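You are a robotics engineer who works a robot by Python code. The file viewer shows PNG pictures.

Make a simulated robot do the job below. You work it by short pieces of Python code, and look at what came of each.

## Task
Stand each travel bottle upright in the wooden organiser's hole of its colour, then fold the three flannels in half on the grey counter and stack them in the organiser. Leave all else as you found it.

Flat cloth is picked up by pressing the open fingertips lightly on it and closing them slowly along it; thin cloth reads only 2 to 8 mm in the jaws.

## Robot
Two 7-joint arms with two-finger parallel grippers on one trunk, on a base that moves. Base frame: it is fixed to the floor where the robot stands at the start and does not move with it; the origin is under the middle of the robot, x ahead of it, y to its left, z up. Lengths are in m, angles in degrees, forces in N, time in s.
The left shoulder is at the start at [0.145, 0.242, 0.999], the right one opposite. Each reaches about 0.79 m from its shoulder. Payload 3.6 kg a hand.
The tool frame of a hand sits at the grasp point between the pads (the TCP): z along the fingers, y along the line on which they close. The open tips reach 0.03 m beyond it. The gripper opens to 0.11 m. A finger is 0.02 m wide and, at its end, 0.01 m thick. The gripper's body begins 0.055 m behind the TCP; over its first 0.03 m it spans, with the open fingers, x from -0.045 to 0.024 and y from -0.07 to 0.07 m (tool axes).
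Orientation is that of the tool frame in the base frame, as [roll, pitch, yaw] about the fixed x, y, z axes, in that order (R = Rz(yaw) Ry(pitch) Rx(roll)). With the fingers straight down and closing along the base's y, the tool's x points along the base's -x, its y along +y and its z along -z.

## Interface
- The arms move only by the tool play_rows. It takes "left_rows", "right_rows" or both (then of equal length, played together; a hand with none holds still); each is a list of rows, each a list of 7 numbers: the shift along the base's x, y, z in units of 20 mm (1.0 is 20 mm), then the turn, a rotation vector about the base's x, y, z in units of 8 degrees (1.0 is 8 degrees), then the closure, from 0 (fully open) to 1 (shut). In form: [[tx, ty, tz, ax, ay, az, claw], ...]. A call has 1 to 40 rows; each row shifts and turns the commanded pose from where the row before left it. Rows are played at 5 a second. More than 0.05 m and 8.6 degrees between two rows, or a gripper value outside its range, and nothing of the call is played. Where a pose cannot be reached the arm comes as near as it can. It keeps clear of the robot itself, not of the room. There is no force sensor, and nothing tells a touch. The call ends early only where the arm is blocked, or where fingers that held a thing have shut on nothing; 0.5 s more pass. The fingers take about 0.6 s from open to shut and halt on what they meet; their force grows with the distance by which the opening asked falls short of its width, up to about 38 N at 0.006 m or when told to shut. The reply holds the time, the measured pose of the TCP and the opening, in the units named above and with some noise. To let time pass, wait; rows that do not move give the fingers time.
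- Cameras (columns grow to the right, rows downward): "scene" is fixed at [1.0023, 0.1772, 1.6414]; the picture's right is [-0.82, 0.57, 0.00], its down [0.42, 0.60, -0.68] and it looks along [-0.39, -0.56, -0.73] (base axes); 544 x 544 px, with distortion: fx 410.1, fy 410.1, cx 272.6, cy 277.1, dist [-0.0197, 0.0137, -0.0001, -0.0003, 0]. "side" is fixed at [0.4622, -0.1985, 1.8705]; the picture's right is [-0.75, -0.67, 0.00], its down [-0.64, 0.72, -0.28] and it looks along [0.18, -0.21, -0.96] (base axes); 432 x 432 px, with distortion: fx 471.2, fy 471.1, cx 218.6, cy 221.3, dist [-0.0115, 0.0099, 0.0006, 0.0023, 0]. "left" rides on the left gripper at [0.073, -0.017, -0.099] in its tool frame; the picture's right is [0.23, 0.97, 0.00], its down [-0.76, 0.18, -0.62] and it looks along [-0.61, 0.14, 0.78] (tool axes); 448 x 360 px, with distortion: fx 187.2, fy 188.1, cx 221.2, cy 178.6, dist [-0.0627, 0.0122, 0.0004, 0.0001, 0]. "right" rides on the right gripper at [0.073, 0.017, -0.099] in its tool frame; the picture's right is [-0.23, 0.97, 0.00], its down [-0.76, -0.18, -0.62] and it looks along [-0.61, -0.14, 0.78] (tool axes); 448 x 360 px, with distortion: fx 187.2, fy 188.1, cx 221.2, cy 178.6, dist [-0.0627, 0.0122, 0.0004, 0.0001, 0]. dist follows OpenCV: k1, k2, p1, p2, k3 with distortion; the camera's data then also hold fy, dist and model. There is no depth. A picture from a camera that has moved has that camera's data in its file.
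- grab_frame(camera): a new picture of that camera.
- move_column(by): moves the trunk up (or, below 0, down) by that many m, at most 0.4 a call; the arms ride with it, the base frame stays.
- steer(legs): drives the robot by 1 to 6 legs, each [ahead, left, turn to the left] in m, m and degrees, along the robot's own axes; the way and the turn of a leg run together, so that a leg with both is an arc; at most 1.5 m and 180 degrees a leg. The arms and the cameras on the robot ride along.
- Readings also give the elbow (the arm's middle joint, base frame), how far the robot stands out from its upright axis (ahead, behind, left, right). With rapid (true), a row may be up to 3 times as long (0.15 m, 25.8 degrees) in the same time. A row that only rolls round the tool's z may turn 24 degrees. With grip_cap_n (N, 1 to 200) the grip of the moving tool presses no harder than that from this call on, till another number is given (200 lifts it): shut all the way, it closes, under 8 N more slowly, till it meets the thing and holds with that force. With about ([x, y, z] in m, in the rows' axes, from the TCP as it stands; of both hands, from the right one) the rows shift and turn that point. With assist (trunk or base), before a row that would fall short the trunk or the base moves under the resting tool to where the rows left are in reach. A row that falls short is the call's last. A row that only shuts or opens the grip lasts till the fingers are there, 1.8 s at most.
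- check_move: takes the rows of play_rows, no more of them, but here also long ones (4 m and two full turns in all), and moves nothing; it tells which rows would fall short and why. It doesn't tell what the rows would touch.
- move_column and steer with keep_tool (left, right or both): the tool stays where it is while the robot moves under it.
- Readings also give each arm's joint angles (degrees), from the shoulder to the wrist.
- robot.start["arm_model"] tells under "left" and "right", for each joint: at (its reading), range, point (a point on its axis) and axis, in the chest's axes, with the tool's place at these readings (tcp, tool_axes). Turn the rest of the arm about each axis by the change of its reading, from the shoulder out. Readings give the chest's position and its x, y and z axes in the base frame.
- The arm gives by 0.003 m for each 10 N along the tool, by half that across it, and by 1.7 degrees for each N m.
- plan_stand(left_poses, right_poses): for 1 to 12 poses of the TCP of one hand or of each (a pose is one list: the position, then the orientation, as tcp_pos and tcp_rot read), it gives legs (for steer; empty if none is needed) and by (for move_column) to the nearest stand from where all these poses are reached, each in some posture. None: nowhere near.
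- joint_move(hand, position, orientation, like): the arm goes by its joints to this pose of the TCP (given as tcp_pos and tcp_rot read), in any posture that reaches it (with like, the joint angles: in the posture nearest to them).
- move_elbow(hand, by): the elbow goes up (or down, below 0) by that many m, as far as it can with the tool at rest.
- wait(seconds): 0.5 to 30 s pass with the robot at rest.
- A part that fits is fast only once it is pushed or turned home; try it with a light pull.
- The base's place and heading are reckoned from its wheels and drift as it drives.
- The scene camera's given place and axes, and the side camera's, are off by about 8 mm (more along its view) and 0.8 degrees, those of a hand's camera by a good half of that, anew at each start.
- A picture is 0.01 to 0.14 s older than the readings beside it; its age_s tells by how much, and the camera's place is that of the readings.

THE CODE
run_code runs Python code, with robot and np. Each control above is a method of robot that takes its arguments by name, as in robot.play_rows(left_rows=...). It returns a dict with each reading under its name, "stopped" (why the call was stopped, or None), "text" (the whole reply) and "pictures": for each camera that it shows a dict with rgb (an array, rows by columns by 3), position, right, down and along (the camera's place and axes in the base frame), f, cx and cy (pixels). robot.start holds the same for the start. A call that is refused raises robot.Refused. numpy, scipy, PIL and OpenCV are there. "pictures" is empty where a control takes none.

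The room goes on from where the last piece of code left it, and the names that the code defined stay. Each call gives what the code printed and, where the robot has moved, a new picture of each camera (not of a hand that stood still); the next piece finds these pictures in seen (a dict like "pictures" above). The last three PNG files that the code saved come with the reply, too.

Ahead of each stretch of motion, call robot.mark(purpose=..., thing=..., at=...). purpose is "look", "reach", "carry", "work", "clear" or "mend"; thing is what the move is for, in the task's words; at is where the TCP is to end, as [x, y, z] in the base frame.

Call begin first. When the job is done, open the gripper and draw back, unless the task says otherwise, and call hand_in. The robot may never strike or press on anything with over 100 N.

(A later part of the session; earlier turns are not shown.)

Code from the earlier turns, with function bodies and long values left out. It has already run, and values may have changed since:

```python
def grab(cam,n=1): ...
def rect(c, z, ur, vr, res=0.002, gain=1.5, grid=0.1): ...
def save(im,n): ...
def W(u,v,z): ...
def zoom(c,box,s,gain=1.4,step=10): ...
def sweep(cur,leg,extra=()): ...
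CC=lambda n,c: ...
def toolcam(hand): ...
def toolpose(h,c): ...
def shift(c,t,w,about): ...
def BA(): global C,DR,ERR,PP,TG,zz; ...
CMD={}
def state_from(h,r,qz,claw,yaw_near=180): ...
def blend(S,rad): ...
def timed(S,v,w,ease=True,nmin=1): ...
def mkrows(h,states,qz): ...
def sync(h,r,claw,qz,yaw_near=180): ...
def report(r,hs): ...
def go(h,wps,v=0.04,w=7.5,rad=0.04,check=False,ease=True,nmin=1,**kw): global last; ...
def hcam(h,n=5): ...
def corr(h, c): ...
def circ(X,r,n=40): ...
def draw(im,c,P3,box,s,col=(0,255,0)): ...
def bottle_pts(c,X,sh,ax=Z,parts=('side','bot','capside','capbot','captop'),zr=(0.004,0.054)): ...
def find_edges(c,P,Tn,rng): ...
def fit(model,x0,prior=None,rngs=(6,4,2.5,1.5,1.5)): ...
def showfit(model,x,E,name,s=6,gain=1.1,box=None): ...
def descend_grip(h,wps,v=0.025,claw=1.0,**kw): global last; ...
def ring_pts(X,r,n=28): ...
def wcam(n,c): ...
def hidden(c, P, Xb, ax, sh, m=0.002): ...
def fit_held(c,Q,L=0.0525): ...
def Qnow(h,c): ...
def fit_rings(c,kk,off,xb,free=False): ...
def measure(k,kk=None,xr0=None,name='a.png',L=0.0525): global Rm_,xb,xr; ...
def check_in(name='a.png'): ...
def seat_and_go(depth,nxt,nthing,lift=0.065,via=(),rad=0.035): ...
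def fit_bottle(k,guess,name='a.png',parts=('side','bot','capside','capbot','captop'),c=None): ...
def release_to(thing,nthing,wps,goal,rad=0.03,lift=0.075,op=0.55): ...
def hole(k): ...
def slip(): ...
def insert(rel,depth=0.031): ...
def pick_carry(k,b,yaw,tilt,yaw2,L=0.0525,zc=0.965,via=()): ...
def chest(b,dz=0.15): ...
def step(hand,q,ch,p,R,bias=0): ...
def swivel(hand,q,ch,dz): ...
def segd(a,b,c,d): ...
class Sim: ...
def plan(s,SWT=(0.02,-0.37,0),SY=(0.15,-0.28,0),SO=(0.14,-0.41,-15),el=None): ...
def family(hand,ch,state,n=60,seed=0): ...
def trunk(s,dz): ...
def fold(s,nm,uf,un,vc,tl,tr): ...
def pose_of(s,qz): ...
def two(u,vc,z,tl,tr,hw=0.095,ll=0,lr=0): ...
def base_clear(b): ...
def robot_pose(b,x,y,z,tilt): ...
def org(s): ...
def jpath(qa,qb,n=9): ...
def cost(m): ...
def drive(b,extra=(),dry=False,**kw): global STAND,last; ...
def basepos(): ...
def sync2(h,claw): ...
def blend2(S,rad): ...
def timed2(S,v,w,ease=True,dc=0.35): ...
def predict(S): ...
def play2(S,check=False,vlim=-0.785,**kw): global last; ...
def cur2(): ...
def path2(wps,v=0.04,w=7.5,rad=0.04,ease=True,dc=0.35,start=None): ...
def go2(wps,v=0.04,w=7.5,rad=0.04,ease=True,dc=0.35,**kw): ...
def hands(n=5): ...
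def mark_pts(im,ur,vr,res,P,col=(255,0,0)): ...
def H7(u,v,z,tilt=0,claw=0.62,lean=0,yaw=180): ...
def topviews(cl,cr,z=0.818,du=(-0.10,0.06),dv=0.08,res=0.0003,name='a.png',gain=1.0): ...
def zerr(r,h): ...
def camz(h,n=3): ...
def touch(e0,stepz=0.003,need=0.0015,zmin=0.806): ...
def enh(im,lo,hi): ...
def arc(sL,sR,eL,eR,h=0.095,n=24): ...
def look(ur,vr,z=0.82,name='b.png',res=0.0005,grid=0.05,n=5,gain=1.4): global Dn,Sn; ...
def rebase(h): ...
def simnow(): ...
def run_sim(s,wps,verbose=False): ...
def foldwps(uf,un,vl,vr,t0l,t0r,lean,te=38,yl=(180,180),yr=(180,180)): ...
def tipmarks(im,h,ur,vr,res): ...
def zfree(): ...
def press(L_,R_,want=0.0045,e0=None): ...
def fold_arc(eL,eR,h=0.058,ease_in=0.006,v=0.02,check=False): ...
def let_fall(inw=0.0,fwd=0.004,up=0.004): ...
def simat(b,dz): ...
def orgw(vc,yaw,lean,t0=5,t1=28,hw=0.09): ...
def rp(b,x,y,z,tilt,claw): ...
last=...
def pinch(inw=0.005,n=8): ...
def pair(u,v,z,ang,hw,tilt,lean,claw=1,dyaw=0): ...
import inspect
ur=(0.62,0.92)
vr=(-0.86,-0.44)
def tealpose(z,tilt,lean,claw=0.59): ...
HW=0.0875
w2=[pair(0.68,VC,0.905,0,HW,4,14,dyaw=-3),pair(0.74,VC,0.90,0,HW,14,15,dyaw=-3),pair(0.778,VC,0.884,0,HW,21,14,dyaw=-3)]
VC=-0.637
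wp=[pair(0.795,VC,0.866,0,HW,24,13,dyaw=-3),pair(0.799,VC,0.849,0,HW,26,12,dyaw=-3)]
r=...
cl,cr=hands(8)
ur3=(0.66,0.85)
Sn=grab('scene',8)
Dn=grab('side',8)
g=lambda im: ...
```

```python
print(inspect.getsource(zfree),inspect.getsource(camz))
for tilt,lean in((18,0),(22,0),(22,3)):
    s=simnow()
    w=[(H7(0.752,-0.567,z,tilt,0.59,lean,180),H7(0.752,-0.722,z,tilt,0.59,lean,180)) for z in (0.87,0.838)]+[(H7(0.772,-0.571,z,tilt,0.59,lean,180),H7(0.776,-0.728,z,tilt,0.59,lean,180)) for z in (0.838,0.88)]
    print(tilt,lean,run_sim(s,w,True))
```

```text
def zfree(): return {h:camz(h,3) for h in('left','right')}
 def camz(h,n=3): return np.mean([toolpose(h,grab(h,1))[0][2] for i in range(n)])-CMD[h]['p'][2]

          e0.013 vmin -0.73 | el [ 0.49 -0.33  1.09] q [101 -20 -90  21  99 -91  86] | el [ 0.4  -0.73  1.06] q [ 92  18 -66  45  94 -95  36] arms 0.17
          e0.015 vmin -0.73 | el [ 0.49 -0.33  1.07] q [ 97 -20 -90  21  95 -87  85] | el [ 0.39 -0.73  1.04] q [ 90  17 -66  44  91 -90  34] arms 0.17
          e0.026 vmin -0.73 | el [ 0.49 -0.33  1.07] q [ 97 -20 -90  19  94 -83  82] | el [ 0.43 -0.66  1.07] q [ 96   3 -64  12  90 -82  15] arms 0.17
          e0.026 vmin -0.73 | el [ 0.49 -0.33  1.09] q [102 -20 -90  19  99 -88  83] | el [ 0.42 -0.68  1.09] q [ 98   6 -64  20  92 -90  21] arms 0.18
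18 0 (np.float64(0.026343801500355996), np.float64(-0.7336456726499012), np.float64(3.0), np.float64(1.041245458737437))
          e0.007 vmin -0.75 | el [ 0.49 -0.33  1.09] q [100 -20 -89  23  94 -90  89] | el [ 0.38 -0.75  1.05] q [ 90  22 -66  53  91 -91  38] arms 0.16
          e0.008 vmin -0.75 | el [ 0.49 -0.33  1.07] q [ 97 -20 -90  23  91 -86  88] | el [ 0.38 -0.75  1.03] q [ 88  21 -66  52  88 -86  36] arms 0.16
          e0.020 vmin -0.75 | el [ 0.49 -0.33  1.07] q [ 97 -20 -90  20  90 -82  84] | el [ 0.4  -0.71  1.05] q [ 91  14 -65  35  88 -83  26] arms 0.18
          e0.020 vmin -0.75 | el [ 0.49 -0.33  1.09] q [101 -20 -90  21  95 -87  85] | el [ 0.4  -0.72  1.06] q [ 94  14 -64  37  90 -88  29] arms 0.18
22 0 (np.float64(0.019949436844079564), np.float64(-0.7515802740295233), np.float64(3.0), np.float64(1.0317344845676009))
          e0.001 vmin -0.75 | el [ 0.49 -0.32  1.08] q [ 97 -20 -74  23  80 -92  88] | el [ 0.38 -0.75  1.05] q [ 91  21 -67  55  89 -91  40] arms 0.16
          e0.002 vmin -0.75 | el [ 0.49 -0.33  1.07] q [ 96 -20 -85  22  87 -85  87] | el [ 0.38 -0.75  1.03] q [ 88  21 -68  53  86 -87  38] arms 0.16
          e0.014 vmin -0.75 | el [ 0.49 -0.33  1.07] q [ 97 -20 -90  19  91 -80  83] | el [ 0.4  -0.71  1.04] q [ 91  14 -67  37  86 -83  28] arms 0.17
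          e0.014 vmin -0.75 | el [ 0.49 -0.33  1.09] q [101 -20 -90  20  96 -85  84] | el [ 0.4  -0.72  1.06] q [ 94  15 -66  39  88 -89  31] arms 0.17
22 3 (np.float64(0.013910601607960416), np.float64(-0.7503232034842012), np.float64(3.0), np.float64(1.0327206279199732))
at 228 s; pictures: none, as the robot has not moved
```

```python
Lc=CMD['left']['s'].copy()
def Rs(u,z,yaw=180,v=-0.699,tilt=24): return H7(u,v,z,tilt,0.1,0,yaw)
s=simnow(); print(run_sim(s,[(Lc,Rs(0.762,0.875)),(Lc,Rs(0.762,0.838)),(Lc,Rs(0.785,0.838,183,-0.701)),(Lc,Rs(0.785,0.88,183,-0.701))],True))
S=path2([(Lc,Rs(0.760,0.885)),(Lc,Rs(0.762,0.858))],v=0.02,rad=0.015)
print(len(S),predict(S))
robot.mark(purpose='mend',thing='teal flannel',at=list(W(0.775,-0.70,0.866)))
r=play2(S)
if r:
    e0=camz('right',4)
    r=go2([(Lc,Rs(0.762,0.846)),(Lc,Rs(0.762,0.840))],v=0.008,rad=0.002,ease=False)
    print('give',(camz('right',4)-e0)*1000)
    cr=corr('right',hcam('right',3)); save(zoom(cr,(80,0,400,220),4,1.3),'a.png')
```

```text
e0.000 vmin -0.74 | el [ 0.54 -0.26  1.08] q [  96   -7  -54   42   88 -108   91] | el [ 0.39 -0.74  1.05] q [ 91  20 -66  55  89 -89  41] arms 0.22
          e0.000 vmin -0.74 | el [ 0.54 -0.26  1.08] q [  96   -7  -54   42   88 -108   91] | el [ 0.39 -0.74  1.03] q [ 87  19 -67  53  86 -84  38] arms 0.24
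          e0.000 vmin -0.74 | el [ 0.54 -0.26  1.08] q [  96   -7  -55   42   89 -107   91] | el [ 0.41 -0.71  1.04] q [ 90  12 -65  37  87 -80  26] arms 0.24
          e0.000 vmin -0.74 | el [ 0.54 -0.26  1.08] q [  96   -7  -55   42   89 -107   91] | el [ 0.41 -0.71  1.06] q [ 93  13 -65  40  89 -86  29] arms 0.23
(np.float64(0.0001978135055511361), np.float64(-0.7436292758862858), np.float64(15.532029903305911), np.float64(1.0295362783522382))
7 (np.float64(-0.7445754826928739), np.float64(1.0383618683964344), np.float64(7.675556715687891e-05))
left state [  0.75    -0.5435   0.94   177.      12.       0.59    14.    ] err mm [-0.8  1.   0.6] deg [ 0.1 -0.3 -0.1] open 0.0442 elbow [ 0.54 -0.26  1.07] q [  94.   -7.  -54.   45.   88. -109.   92.]
right state [  0.762  -0.699   0.858 180.     24.      0.1     0.   ] err mm [-0.2  0.6  0.3] deg [-0.  -0.   0.2] open 0.0983 elbow [ 0.39 -0.74  1.04] q [ 90.  20. -69.  55.  89. -86.  40.]
t 230.1 stopped None chest z 1.1078
left state [  0.75    -0.5435   0.94   177.      12.       0.59    14.    ] err mm [-0.5  0.3 -0.1] deg [ 0.1 -0.3 -0.1] open 0.0442 elbow [ 0.54 -0.26  1.08] q [  95.   -7.  -54.   44.   88. -108.   91.]
right state [  0.762  -0.699   0.84  180.     24.      0.1     0.   ] err mm [-0.7  0.3  4.4] deg [ 0.2 -0.2  0.3] open 0.0982 elbow [ 0.38 -0.74  1.03] q [ 88.  20. -69.  54.  88. -84.  39.]
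t 231.4 stopped None chest z 1.108
give 4.171860541464678
at 231 s; pictures: scene, right, side, a.png
```

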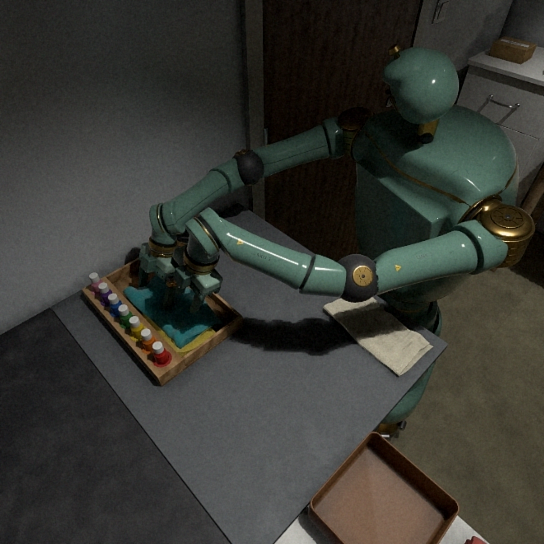

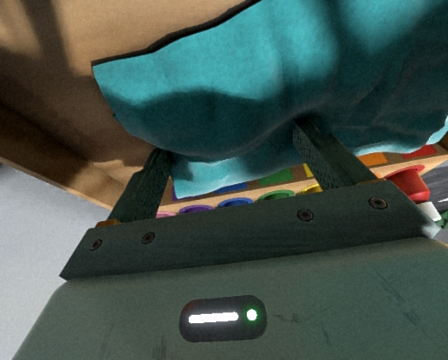

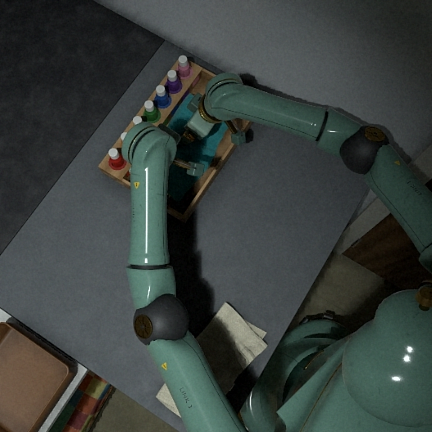

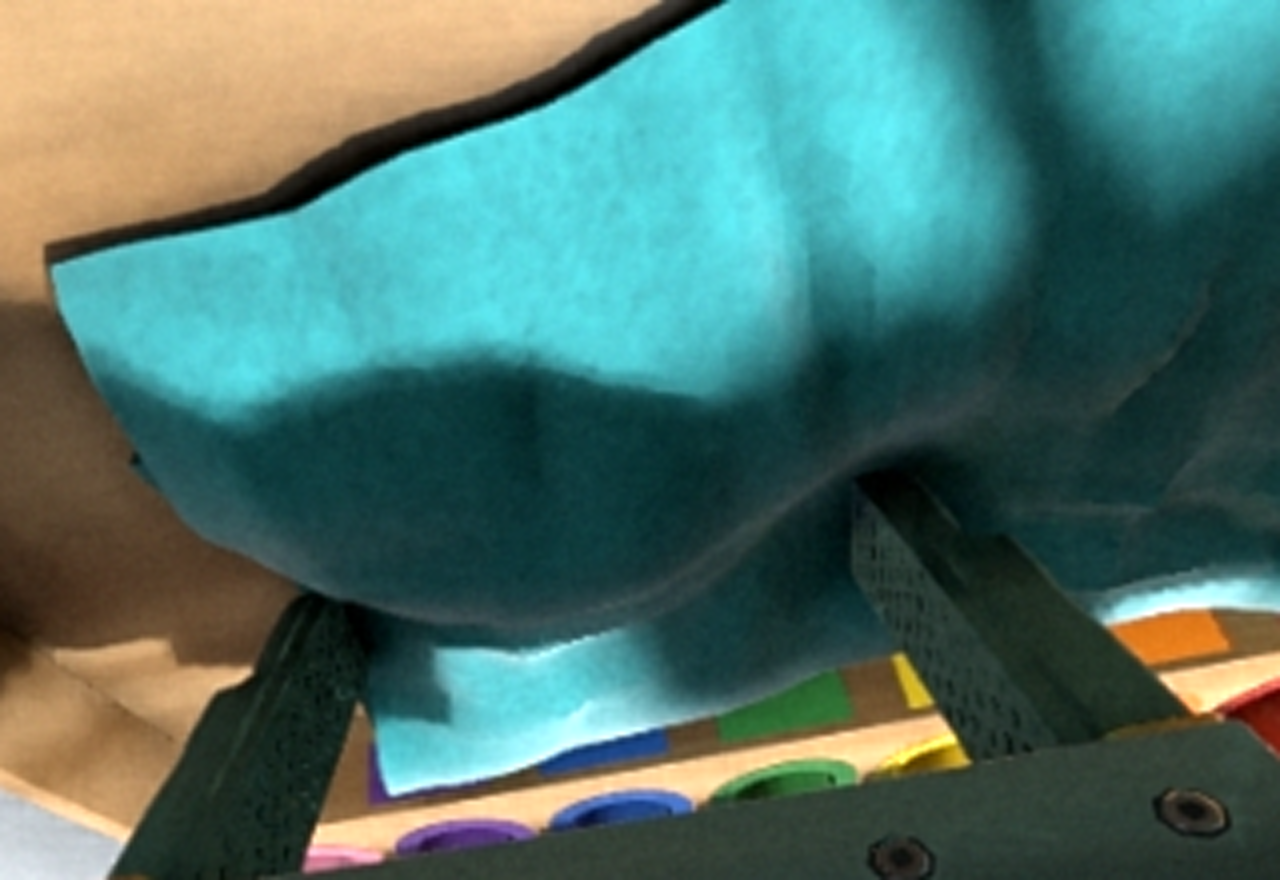

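```python
r=go2([(Lc,Rs(0.765,0.8422,180.4)),(Lc,Rs(0.783,0.8424,183,-0.701))],v=0.004,rad=0.002,ease=False)
cr=corr('right',hcam('right',2)); A=zoom(cr,(40,0,400,220),3,1.3)
if r and not r['stopped']:
    r=go2([(Lc,Rs(0.783,0.865,183,-0.701)),(Lc,H7(0.75,-0.715,0.94,14,0.59,8,179))],v=0.02,rad=0.01)
    cl,cr=hands(4)
    save(np.vstack([A,zoom(cr,(40,0,400,220),3,1.3)]),'a.png')
    save(np.hstack([rect(cl,0.825,ur,vr,0.0005,2.0,0.05),rect(cr,0.825,ur,vr,0.0005,1.2,0.05)]),'b.png')
```

```text
left state [  0.75    -0.5435   0.94   177.      12.       0.59    14.    ] err mm [-0.5  0.5  0.6] deg [-0.  -0.3 -0.2] open 0.0442 elbow [ 0.54 -0.26  1.08] q [  95.   -7.  -54.   44.   88. -108.   91.]
right state [  0.783   -0.701    0.8424 183.      24.       0.1      0.    ] err mm [-2.1  1.1  2.5] deg [ 0.3 -0.   0. ] open 0.0983 elbow [ 0.4  -0.72  1.04] q [ 90.  14. -67.  42.  88. -82.  28.]
t 232.9 stopped None chest z 1.108
left state [  0.75    -0.5435   0.94   177.      12.       0.59    14.    ] err mm [0.3 0.1 0.3] deg [ 0.1 -0.3 -0.1] open 0.0442 elbow [ 0.54 -0.26  1.08] q [  95.   -7.  -54.   44.   88. -108.   91.]
right state [  0.75   -0.715   0.94  179.     14.      0.59    8.   ] err mm [-0.7  0.9  0.9] deg [ 0.1 -0.1 -0.1] open 0.0454 elbow [ 0.41 -0.71  1.1 ] q [ 100.   13.  -68.   42.   97. -109.   45.]
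t 234.9 stopped None chest z 1.1078
at 235 s; pictures: scene, right, side, a.png, b.png
```

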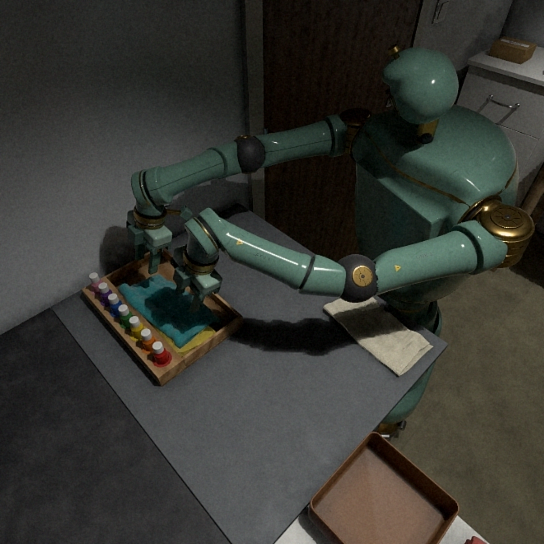

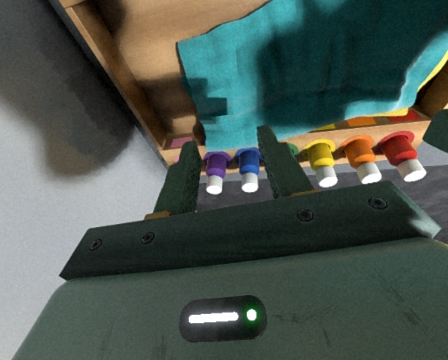

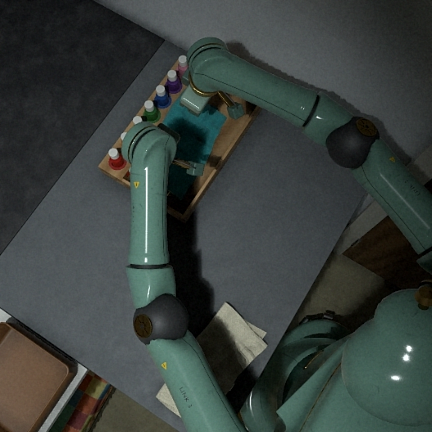

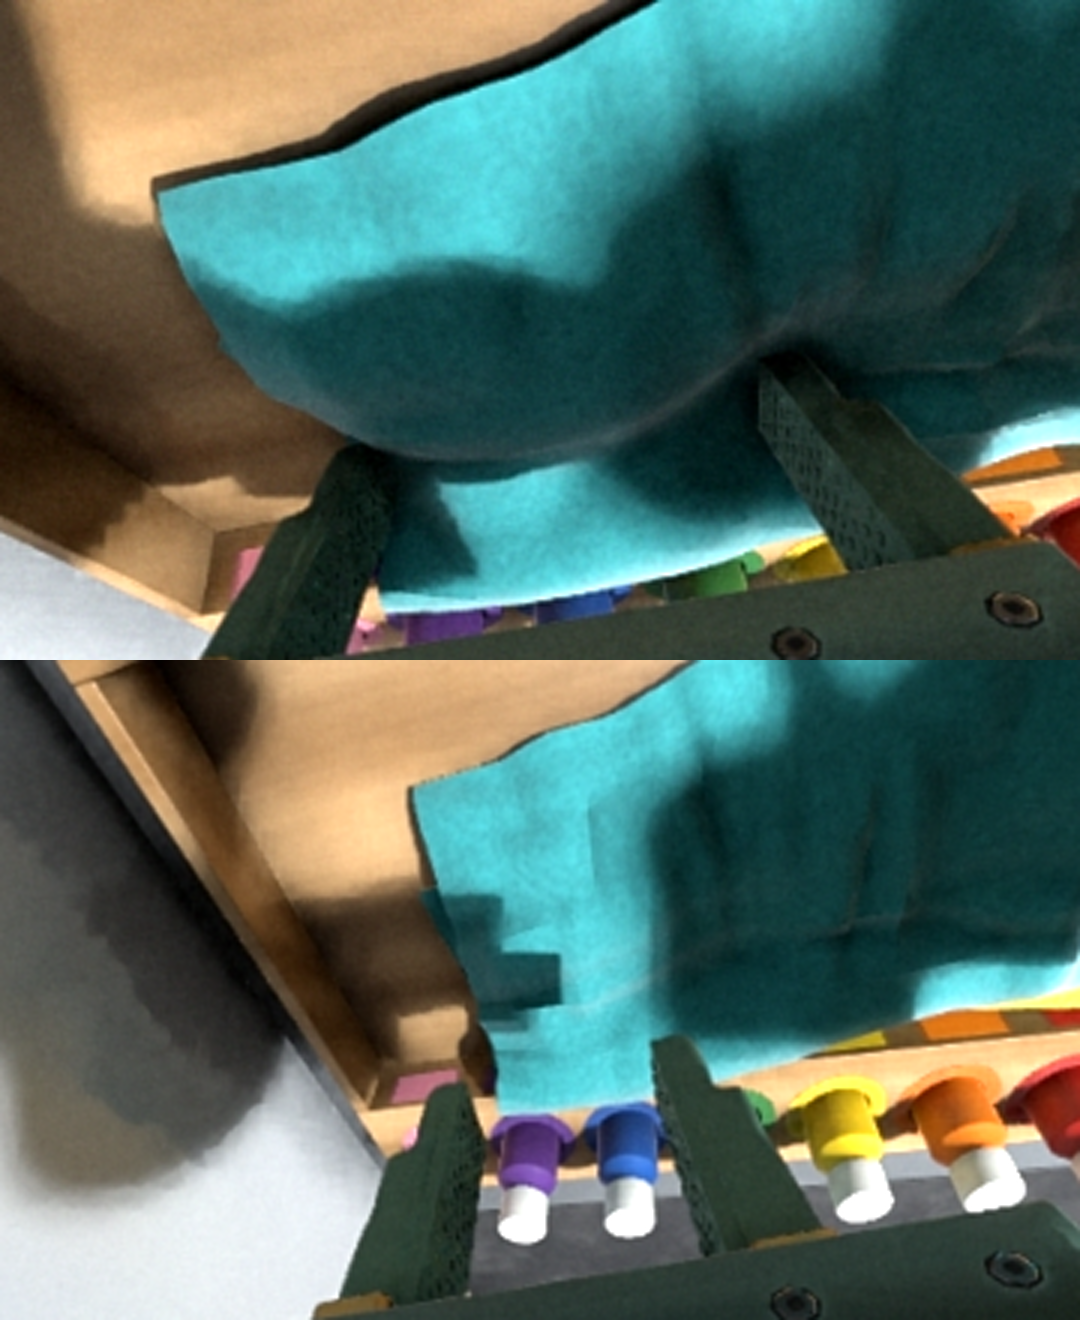

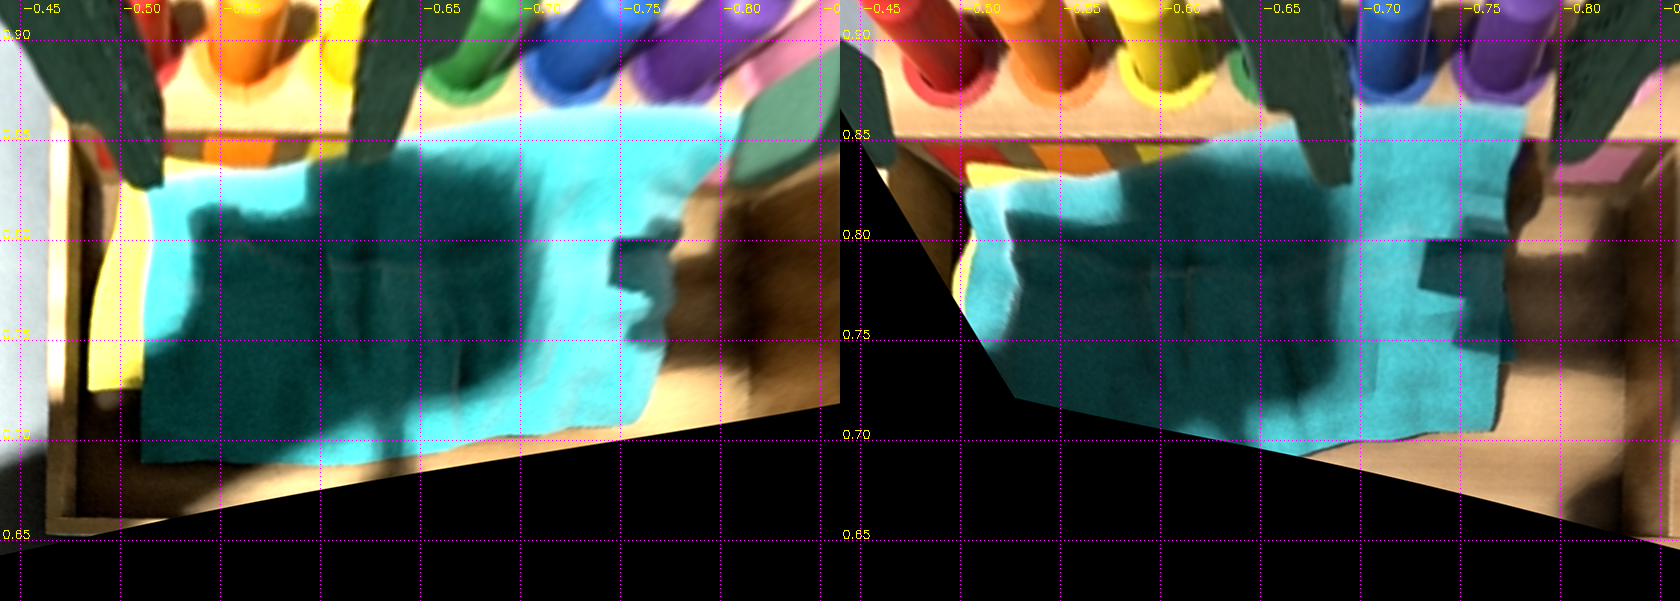

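```python
Sn=grab('scene',8); Dn=grab('side',8); cl,cr=hands(6)
save(np.hstack([g(zoom(Sn,(100,240,220,360),8,1.6)),g(zoom(Dn,(135,75,255,195),8,1.4))]),'b.png')
save(np.hstack([g(zoom(cl,(30,0,190,160),6,1.2)),g(zoom(cr,(150,20,310,180),6,1.0))]),'a.png')
```

```text
at 235 s; pictures: b.png, a.png
```

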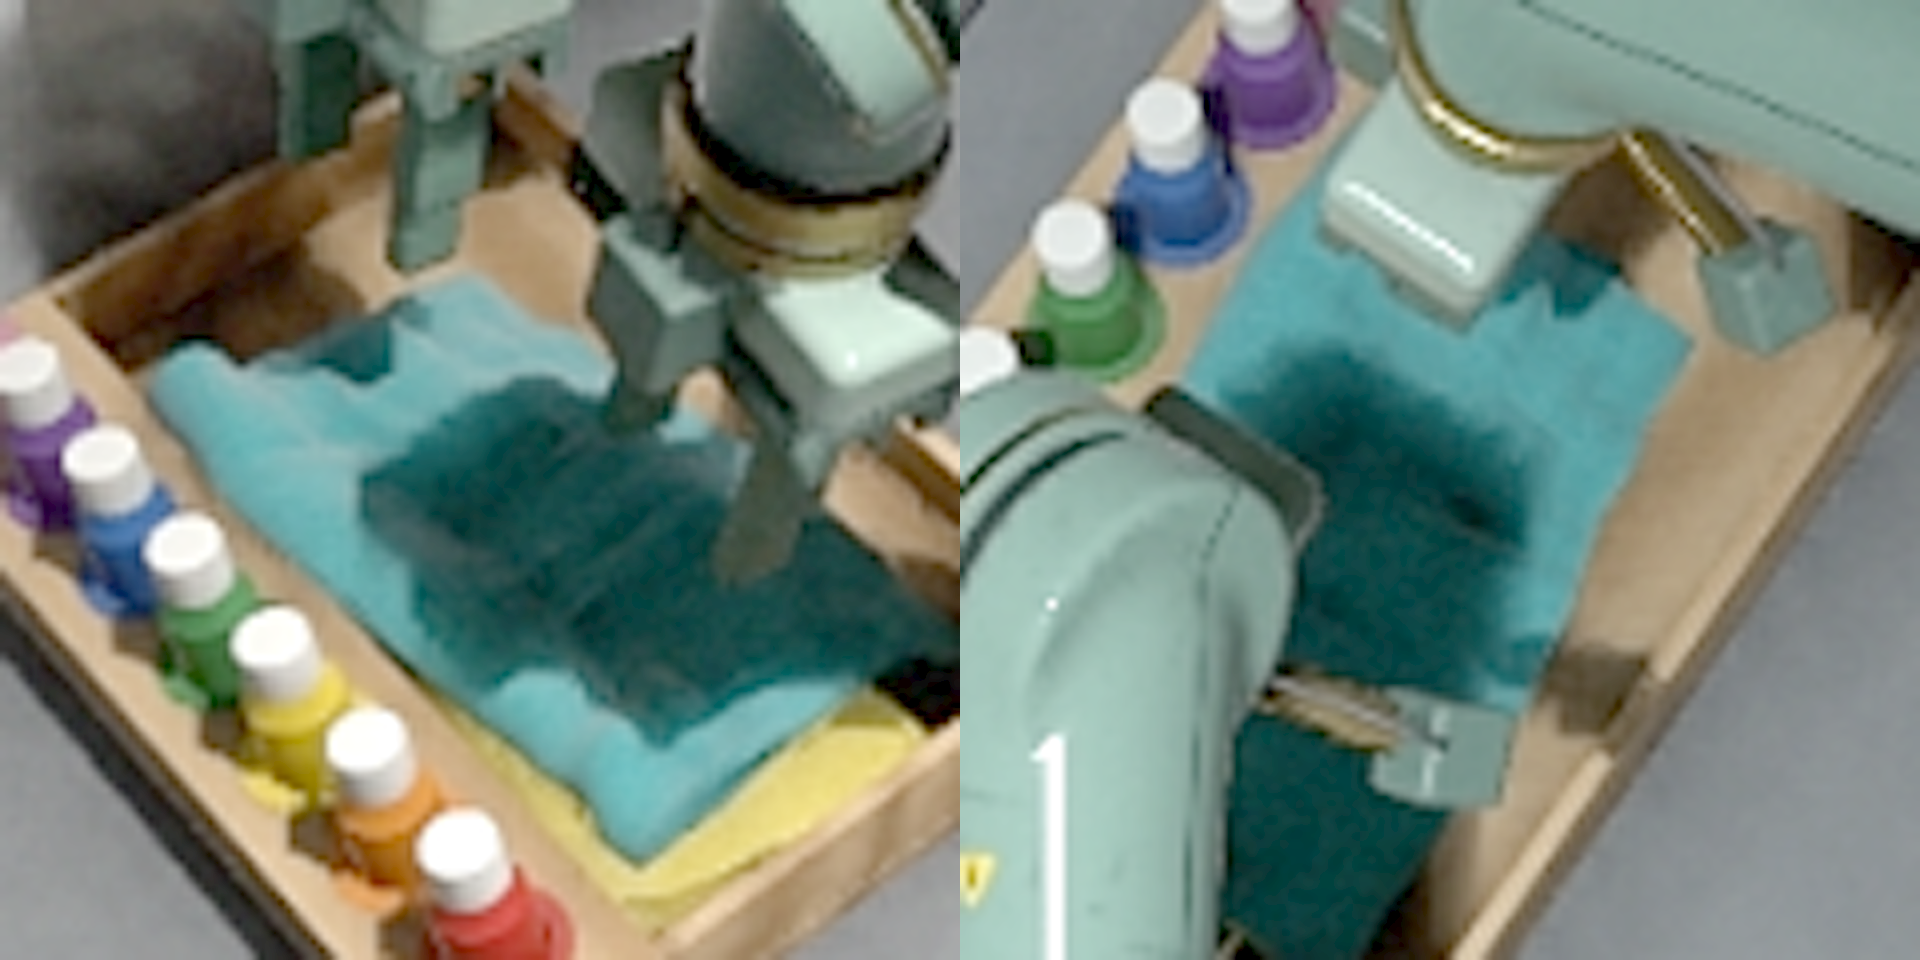

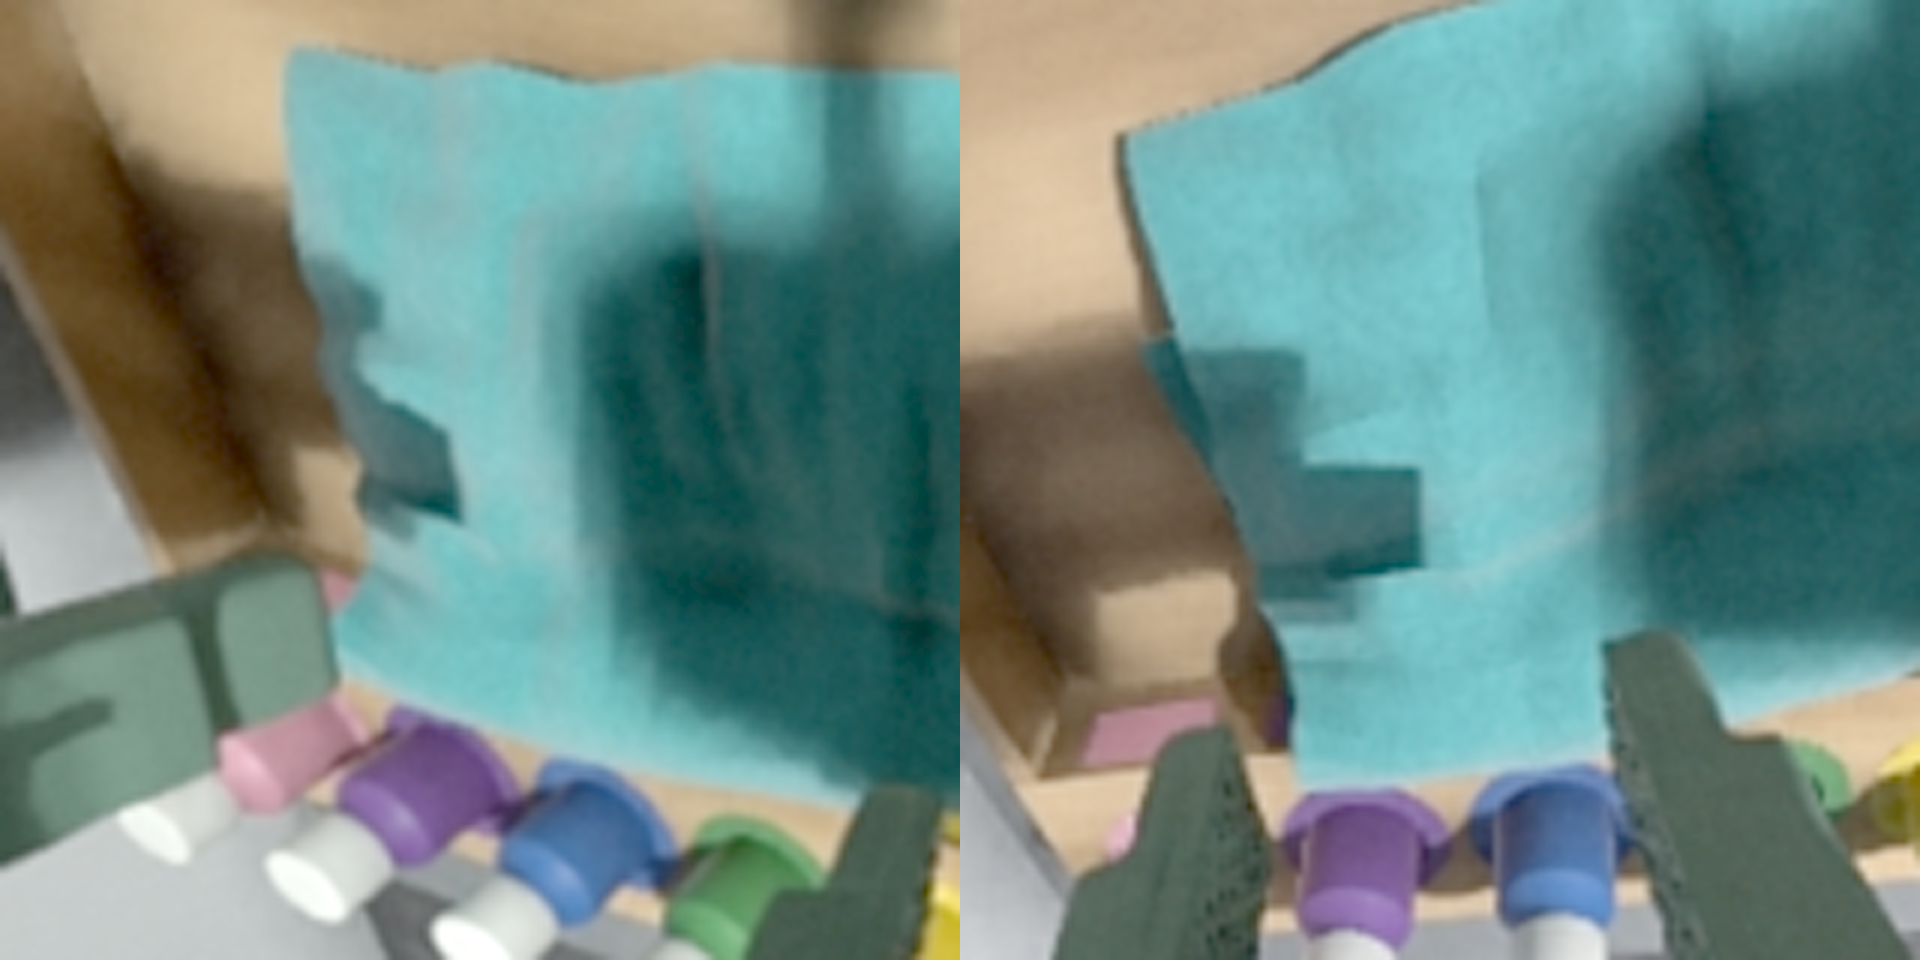

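```python
def Rp(u,z,tilt,claw,yaw=183,v=-0.716): return H7(u,v,z,tilt,claw,0,yaw)
s=simnow(); print(run_sim(s,[(Lc,Rp(0.748,0.87,18,0.59)),(Lc,Rp(0.748,0.84,18,0.59)),(Lc,Rp(0.752,0.866,20,1)),(Lc,Rp(0.78,0.866,24,1,187)),(Lc,Rp(0.779,0.843,24,1,187)),(Lc,Rp(0.746,0.842,24,0.59,180,-0.712))],True))
robot.mark(purpose='mend',thing='teal flannel',at=list(W(0.74,-0.716,0.868)))
r=go2([(Lc,Rp(0.748,0.89,17,0.59)),(Lc,Rp(0.748,0.858,18,0.59))],v=0.02,rad=0.015)
if r:
    e0=camz('right',4)
    r=go2([(Lc,Rp(0.748,0.847,18,0.59)),(Lc,Rp(0.748,0.8398,18,0.59))],v=0.008,rad=0.002,ease=False)
    print('give',(camz('right',4)-e0)*1000)
    cr=corr('right',hcam('right',3)); save(zoom(cr,(80,0,400,220),4,1.3),'a.png')
```

```text
          e0.000 vmin -0.74 | el [ 0.54 -0.26  1.08] q [  96   -7  -54   42   88 -108   91] | el [ 0.39 -0.74  1.05] q [ 92  19 -65  48  94 -95  35] arms 0.24
          e0.000 vmin -0.74 | el [ 0.54 -0.26  1.08] q [  96   -7  -55   42   88 -108   91] | el [ 0.39 -0.73  1.04] q [ 89  18 -66  47  92 -91  33] arms 0.25
          e0.000 vmin -0.74 | el [ 0.54 -0.26  1.08] q [  96   -7  -55   42   89 -107   91] | el [ 0.39 -0.74  1.05] q [ 91  19 -65  49  92 -92  34] arms 0.24
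          e0.000 vmin -0.74 | el [ 0.54 -0.26  1.08] q [  96   -7  -55   42   89 -107   91] | el [ 0.4  -0.72  1.05] q [ 92  15 -63  39  90 -85  21] arms 0.25
          e0.000 vmin -0.74 | el [ 0.54 -0.26  1.08] q [  96   -7  -56   42   89 -107   91] | el [ 0.4  -0.72  1.04] q [ 90  15 -63  38  89 -82  20] arms 0.26
          e0.000 vmin -0.76 | el [ 0.54 -0.26  1.08] q [  96   -7  -56   42   89 -107   91] | el [ 0.37 -0.76  1.03] q [ 86  24 -66  59  87 -86  41] arms 0.25
(np.float64(0.00018479773973266664), np.float64(-0.7597526771153724), np.float64(15.579601921499808), np.float64(1.025670717440759))
left state [  0.75    -0.5435   0.94   177.      12.       0.59    14.    ] err mm [ 0.2 -0.2  0.3] deg [ 0.1 -0.3 -0.1] open 0.0442 elbow [ 0.54 -0.26  1.08] q [  95.   -7.  -54.   44.   88. -108.   91.]
right state [  0.748  -0.716   0.858 183.     18.      0.59    0.   ] err mm [-0.7 -0.   0.3] deg [ 0.  -0.2 -0. ] open 0.0454 elbow [ 0.39 -0.74  1.05] q [ 91.  20. -67.  49.  94. -93.  35.]
t 236.4 stopped None chest z 1.1079
left state [  0.75    -0.5435   0.94   177.      12.       0.59    14.    ] err mm [-0.2  0.3  0.6] deg [-0.  -0.3 -0.2] open 0.0442 elbow [ 0.54 -0.26  1.08] q [  95.   -7.  -54.   44.   88. -108.   91.]
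right state [  0.748   -0.716    0.8398 183.      18.       0.59     0.    ] err mm [-0.9  1.2  4. ] deg [ 0.  -0.5  0.1] open 0.0452 elbow [ 0.39 -0.74  1.04] q [ 89.  19. -67.  49.  93. -91.  34.]
t 237.4 stopped None chest z 1.1082
give 3.7860450884541486
at 238 s; pictures: scene, right, side, a.png
```

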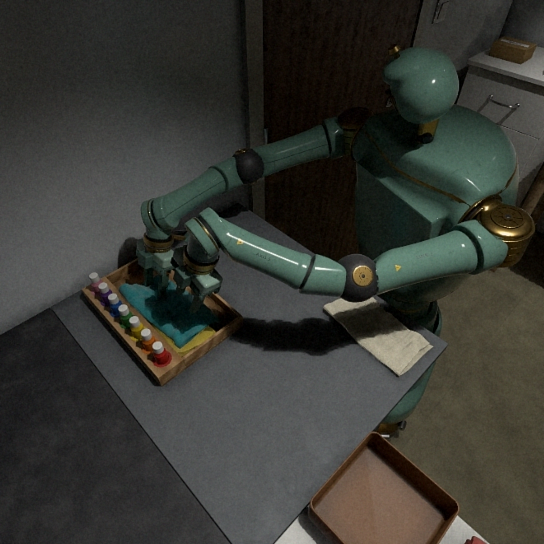

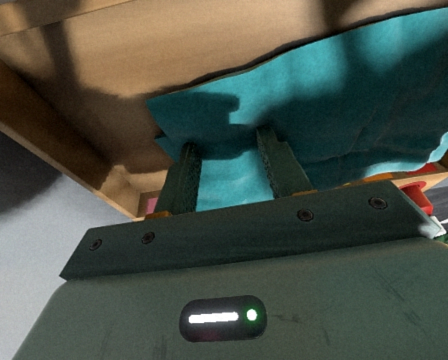

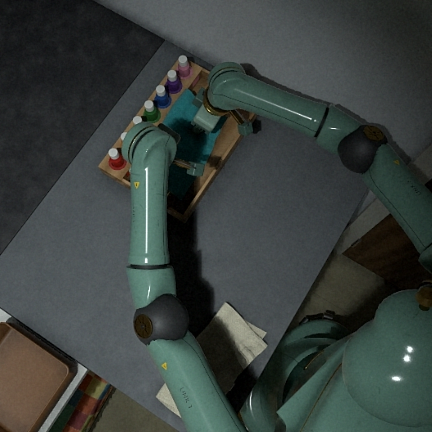

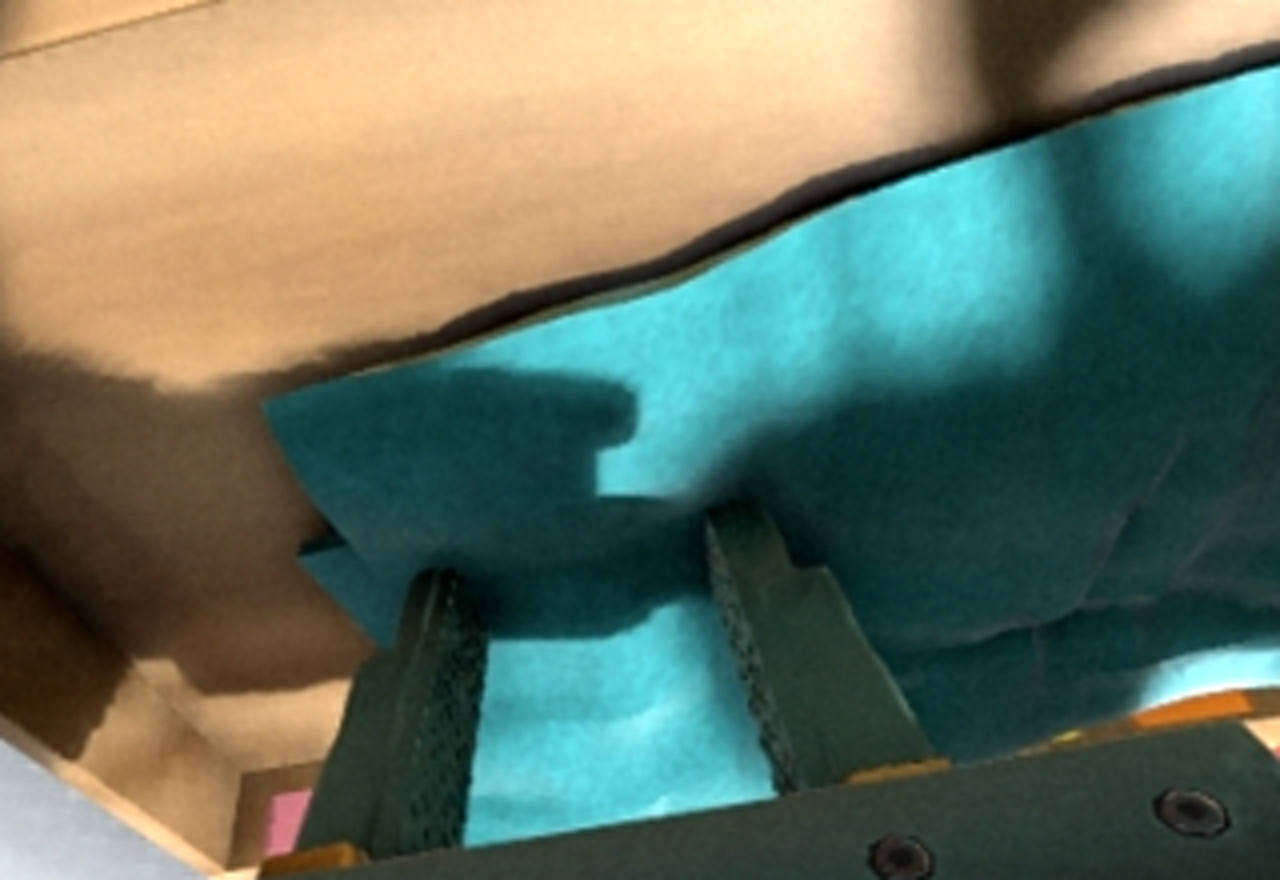

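```python
a=cur2(); b=a.copy(); b[12]=1.0
r=play2(np.array([a+(b-a)*f for f in np.linspace(0,1,9)[1:]]+[b]))
cr=corr('right',hcam('right',2)); save(zoom(cr,(80,0,400,220),4,1.5),'a.png')
```

```text
left state [  0.75    -0.5435   0.94   177.      12.       0.59    14.    ] err mm [-0.2  0.2  0.7] deg [-0.  -0.3 -0.2] open 0.0442 elbow [ 0.54 -0.26  1.08] q [  95.   -7.  -54.   44.   88. -108.   91.]
right state [  0.748   -0.716    0.8398 183.      18.       1.       0.    ] err mm [-0.7  0.6  5.1] deg [ 0.1 -0.5  0.2] open 0.0284 elbow [ 0.39 -0.74  1.04] q [ 89.  19. -67.  48.  93. -91.  33.]
t 239.4 stopped stopped in row 3 (right hand): the held thing left the tool; the commanded pose is now the measured one chest z 1.1079
time_s: 239.4
left_tcp_pos: [0.8197, -0.4101, 0.9691]
left_tcp_rot: [-165.6, 12.7, -170.9]
left_opening: 0.0442
left_joint angles: [94.7, -7.0, -53.8, 43.9, 87.6, -108.3, 91.3]
left_elbow: [0.573, -0.173, 1.075]
right_tcp_pos: [0.843, -0.5887, 0.8734]
right_tcp_rot: [-180.0, 18.5, -167.6]
right_opening: 0.0284
right_joint angles: [89.3, 19.3, -67.1, 48.5, 93.0, -90.8, 33.3]
right_elbow: [0.502, -0.668, 1.042]
left joints allow a turn about the tool's z of: [260.0, -80.0]
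right joints allow a turn about the tool's z of: [140.0, -200.0]
trunk travel left (down, up): [-0.221, 0.542]
robot x, y, heading: [0.1432, -0.3024, -7.0]
stands out: [0.75, 0.32, 0.3, 0.39]
chest position: [0.2278, -0.3119, 1.1079]
chest axes: [[0.9663, -0.1203, -0.2274], [0.1236, 0.9923, 0.0], [0.2257, -0.0281, 0.9738]]
stopped in row 3 (right hand): the held thing left the tool; the commanded pose is now the measured one
at 239 s; pictures: scene, right, side, a.png
```

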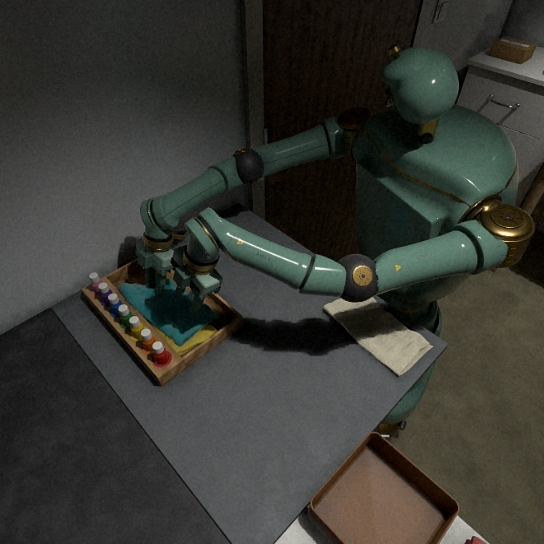

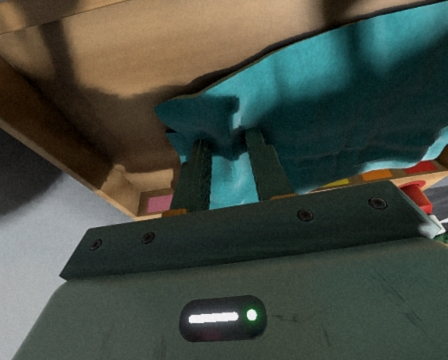

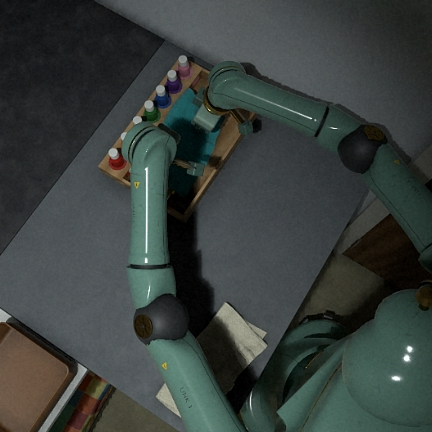

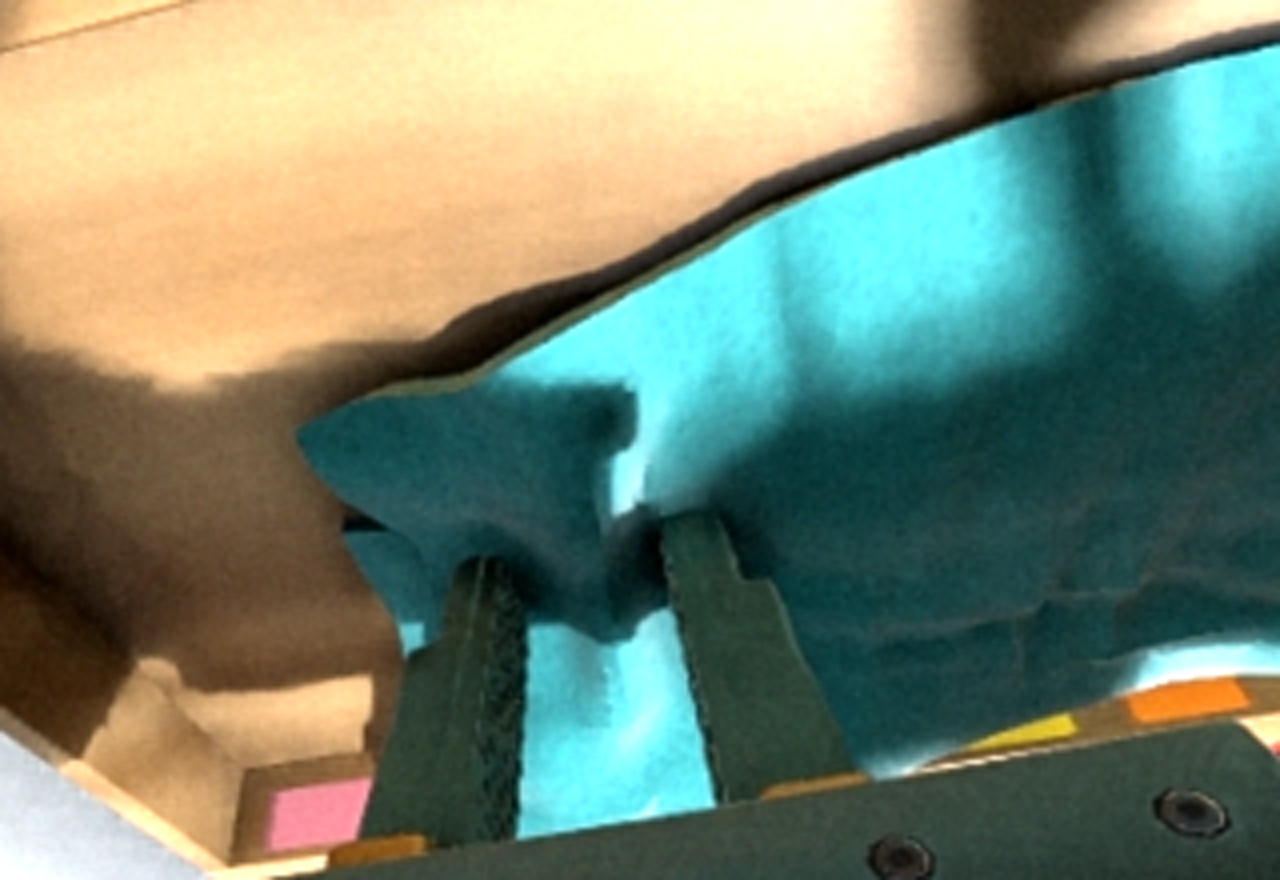

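```python
for h,c in(('left',0.59),('right',1-last['right_opening']/0.11)): sync2(h,c)
Lc=CMD['left']['s'].copy()
tgt=np.r_[Lc,Rp(0.748,0.8405,18,1.0)]
for it in range(3):
    a=cur2(); a[9]=tgt[9]; m=max(2,int(last['right_opening']/0.006))
    r=play2(np.array([a+(tgt-a)*f for f in np.linspace(0,1,m+1)]+[tgt]))
    if r is None or not r['stopped']: break
    for h,c in(('left',0.59),('right',1.0 if last['right_opening']<0.012 else 1-last['right_opening']/0.11)): sync2(h,c)
    if last['right_opening']<0.012: break
cr=corr('right',hcam('right',2)); save(zoom(cr,(80,0,400,220),4,1.5),'a.png')
```

```text
left state [  0.75    -0.5434   0.9408 176.7689  12.289    0.59    14.0632] err mm [-0.5  0.6  0.2] deg [-0.  0. -0.] open 0.0442 elbow [ 0.54 -0.26  1.08] q [  95.   -7.  -54.   44.   88. -108.   91.]
right state [  0.748   -0.716    0.8405 183.      18.       1.       0.    ] err mm [0.1 1.1 2.7] deg [-0.  -0.3  0.1] open 0.0084 elbow [ 0.39 -0.74  1.04] q [ 89.  19. -67.  47.  93. -91.  33.]
t 240.7 stopped None chest z 1.1081
at 241 s; pictures: scene, right, side, a.png
```

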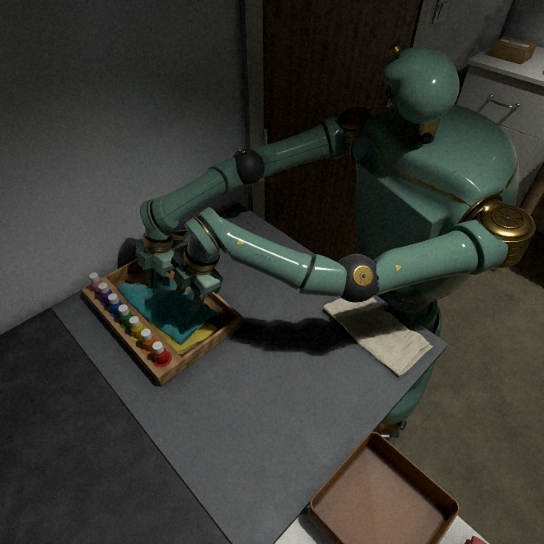

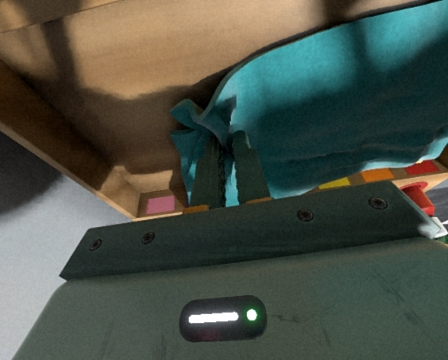

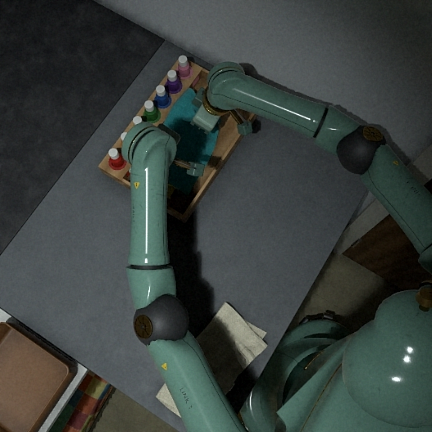

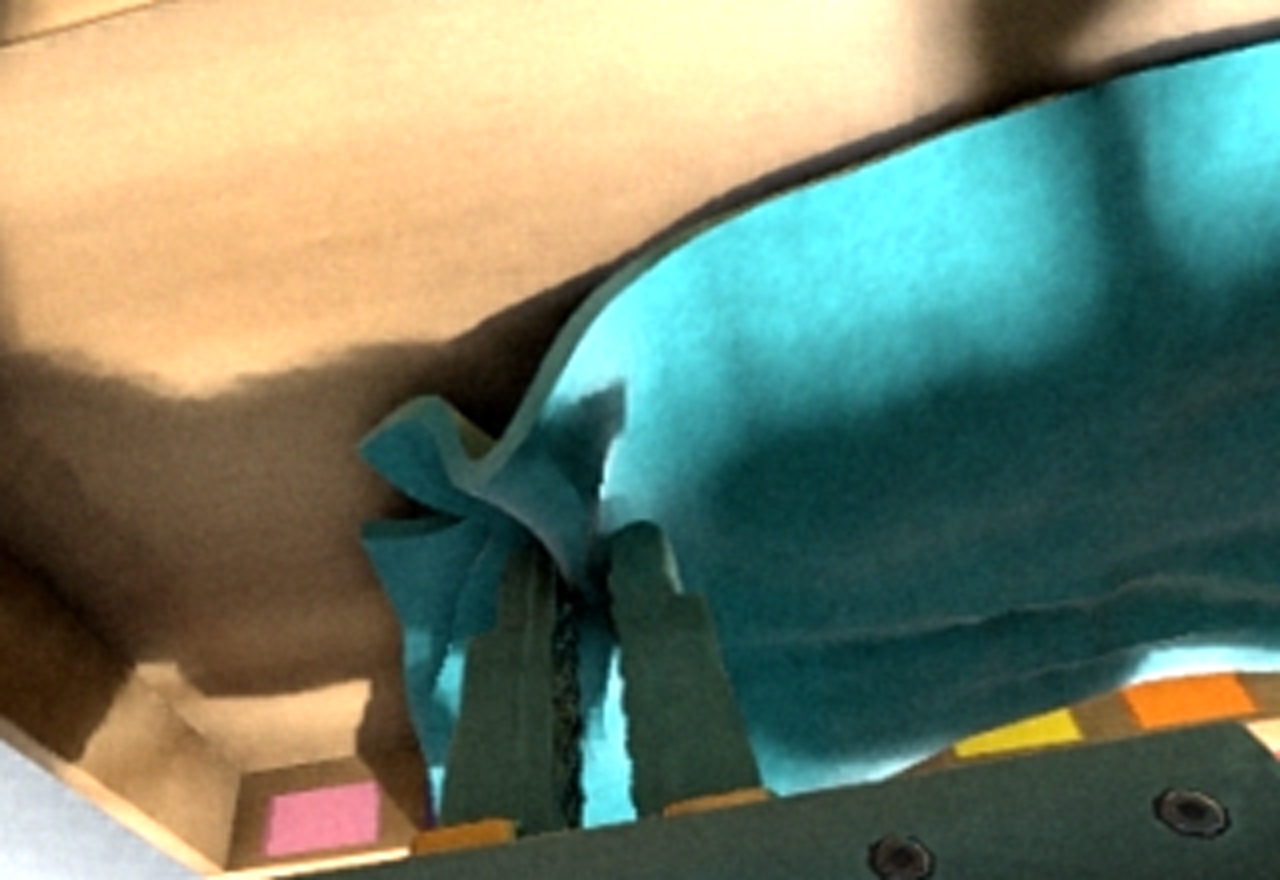

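```python
r=go2([(Lc,Rp(0.748,0.85,18,1)),(Lc,Rp(0.750,0.868,19,1))],v=0.008,rad=0.003,ease=False)
cl,cr=hands(2); Sn=grab('scene',2)
save(g(zoom(cr,(80,0,400,220),4,1.2)),'a.png')
save(np.hstack([g(zoom(cl,(30,0,350,190),3,1.2)),g(zoom(Sn,(110,250,224,364),5,1.6))]),'b.png')
```

```text
left state [  0.75    -0.5434   0.9408 176.7689  12.289    0.59    14.0632] err mm [-0.7 -0.3 -0. ] deg [0.1 0.  0. ] open 0.0442 elbow [ 0.54 -0.26  1.08] q [  95.   -7.  -54.   44.   88. -108.   92.]
right state [  0.75   -0.716   0.868 183.     19.      1.      0.   ] err mm [ 0.2  0.  -1.7] deg [0.1 0.  0.2] open 0.008 elbow [ 0.39 -0.74  1.05] q [ 91.  19. -66.  49.  94. -93.  34.]
t 242.7 stopped None chest z 1.1078
at 243 s; pictures: scene, right, side, a.png, b.png
```

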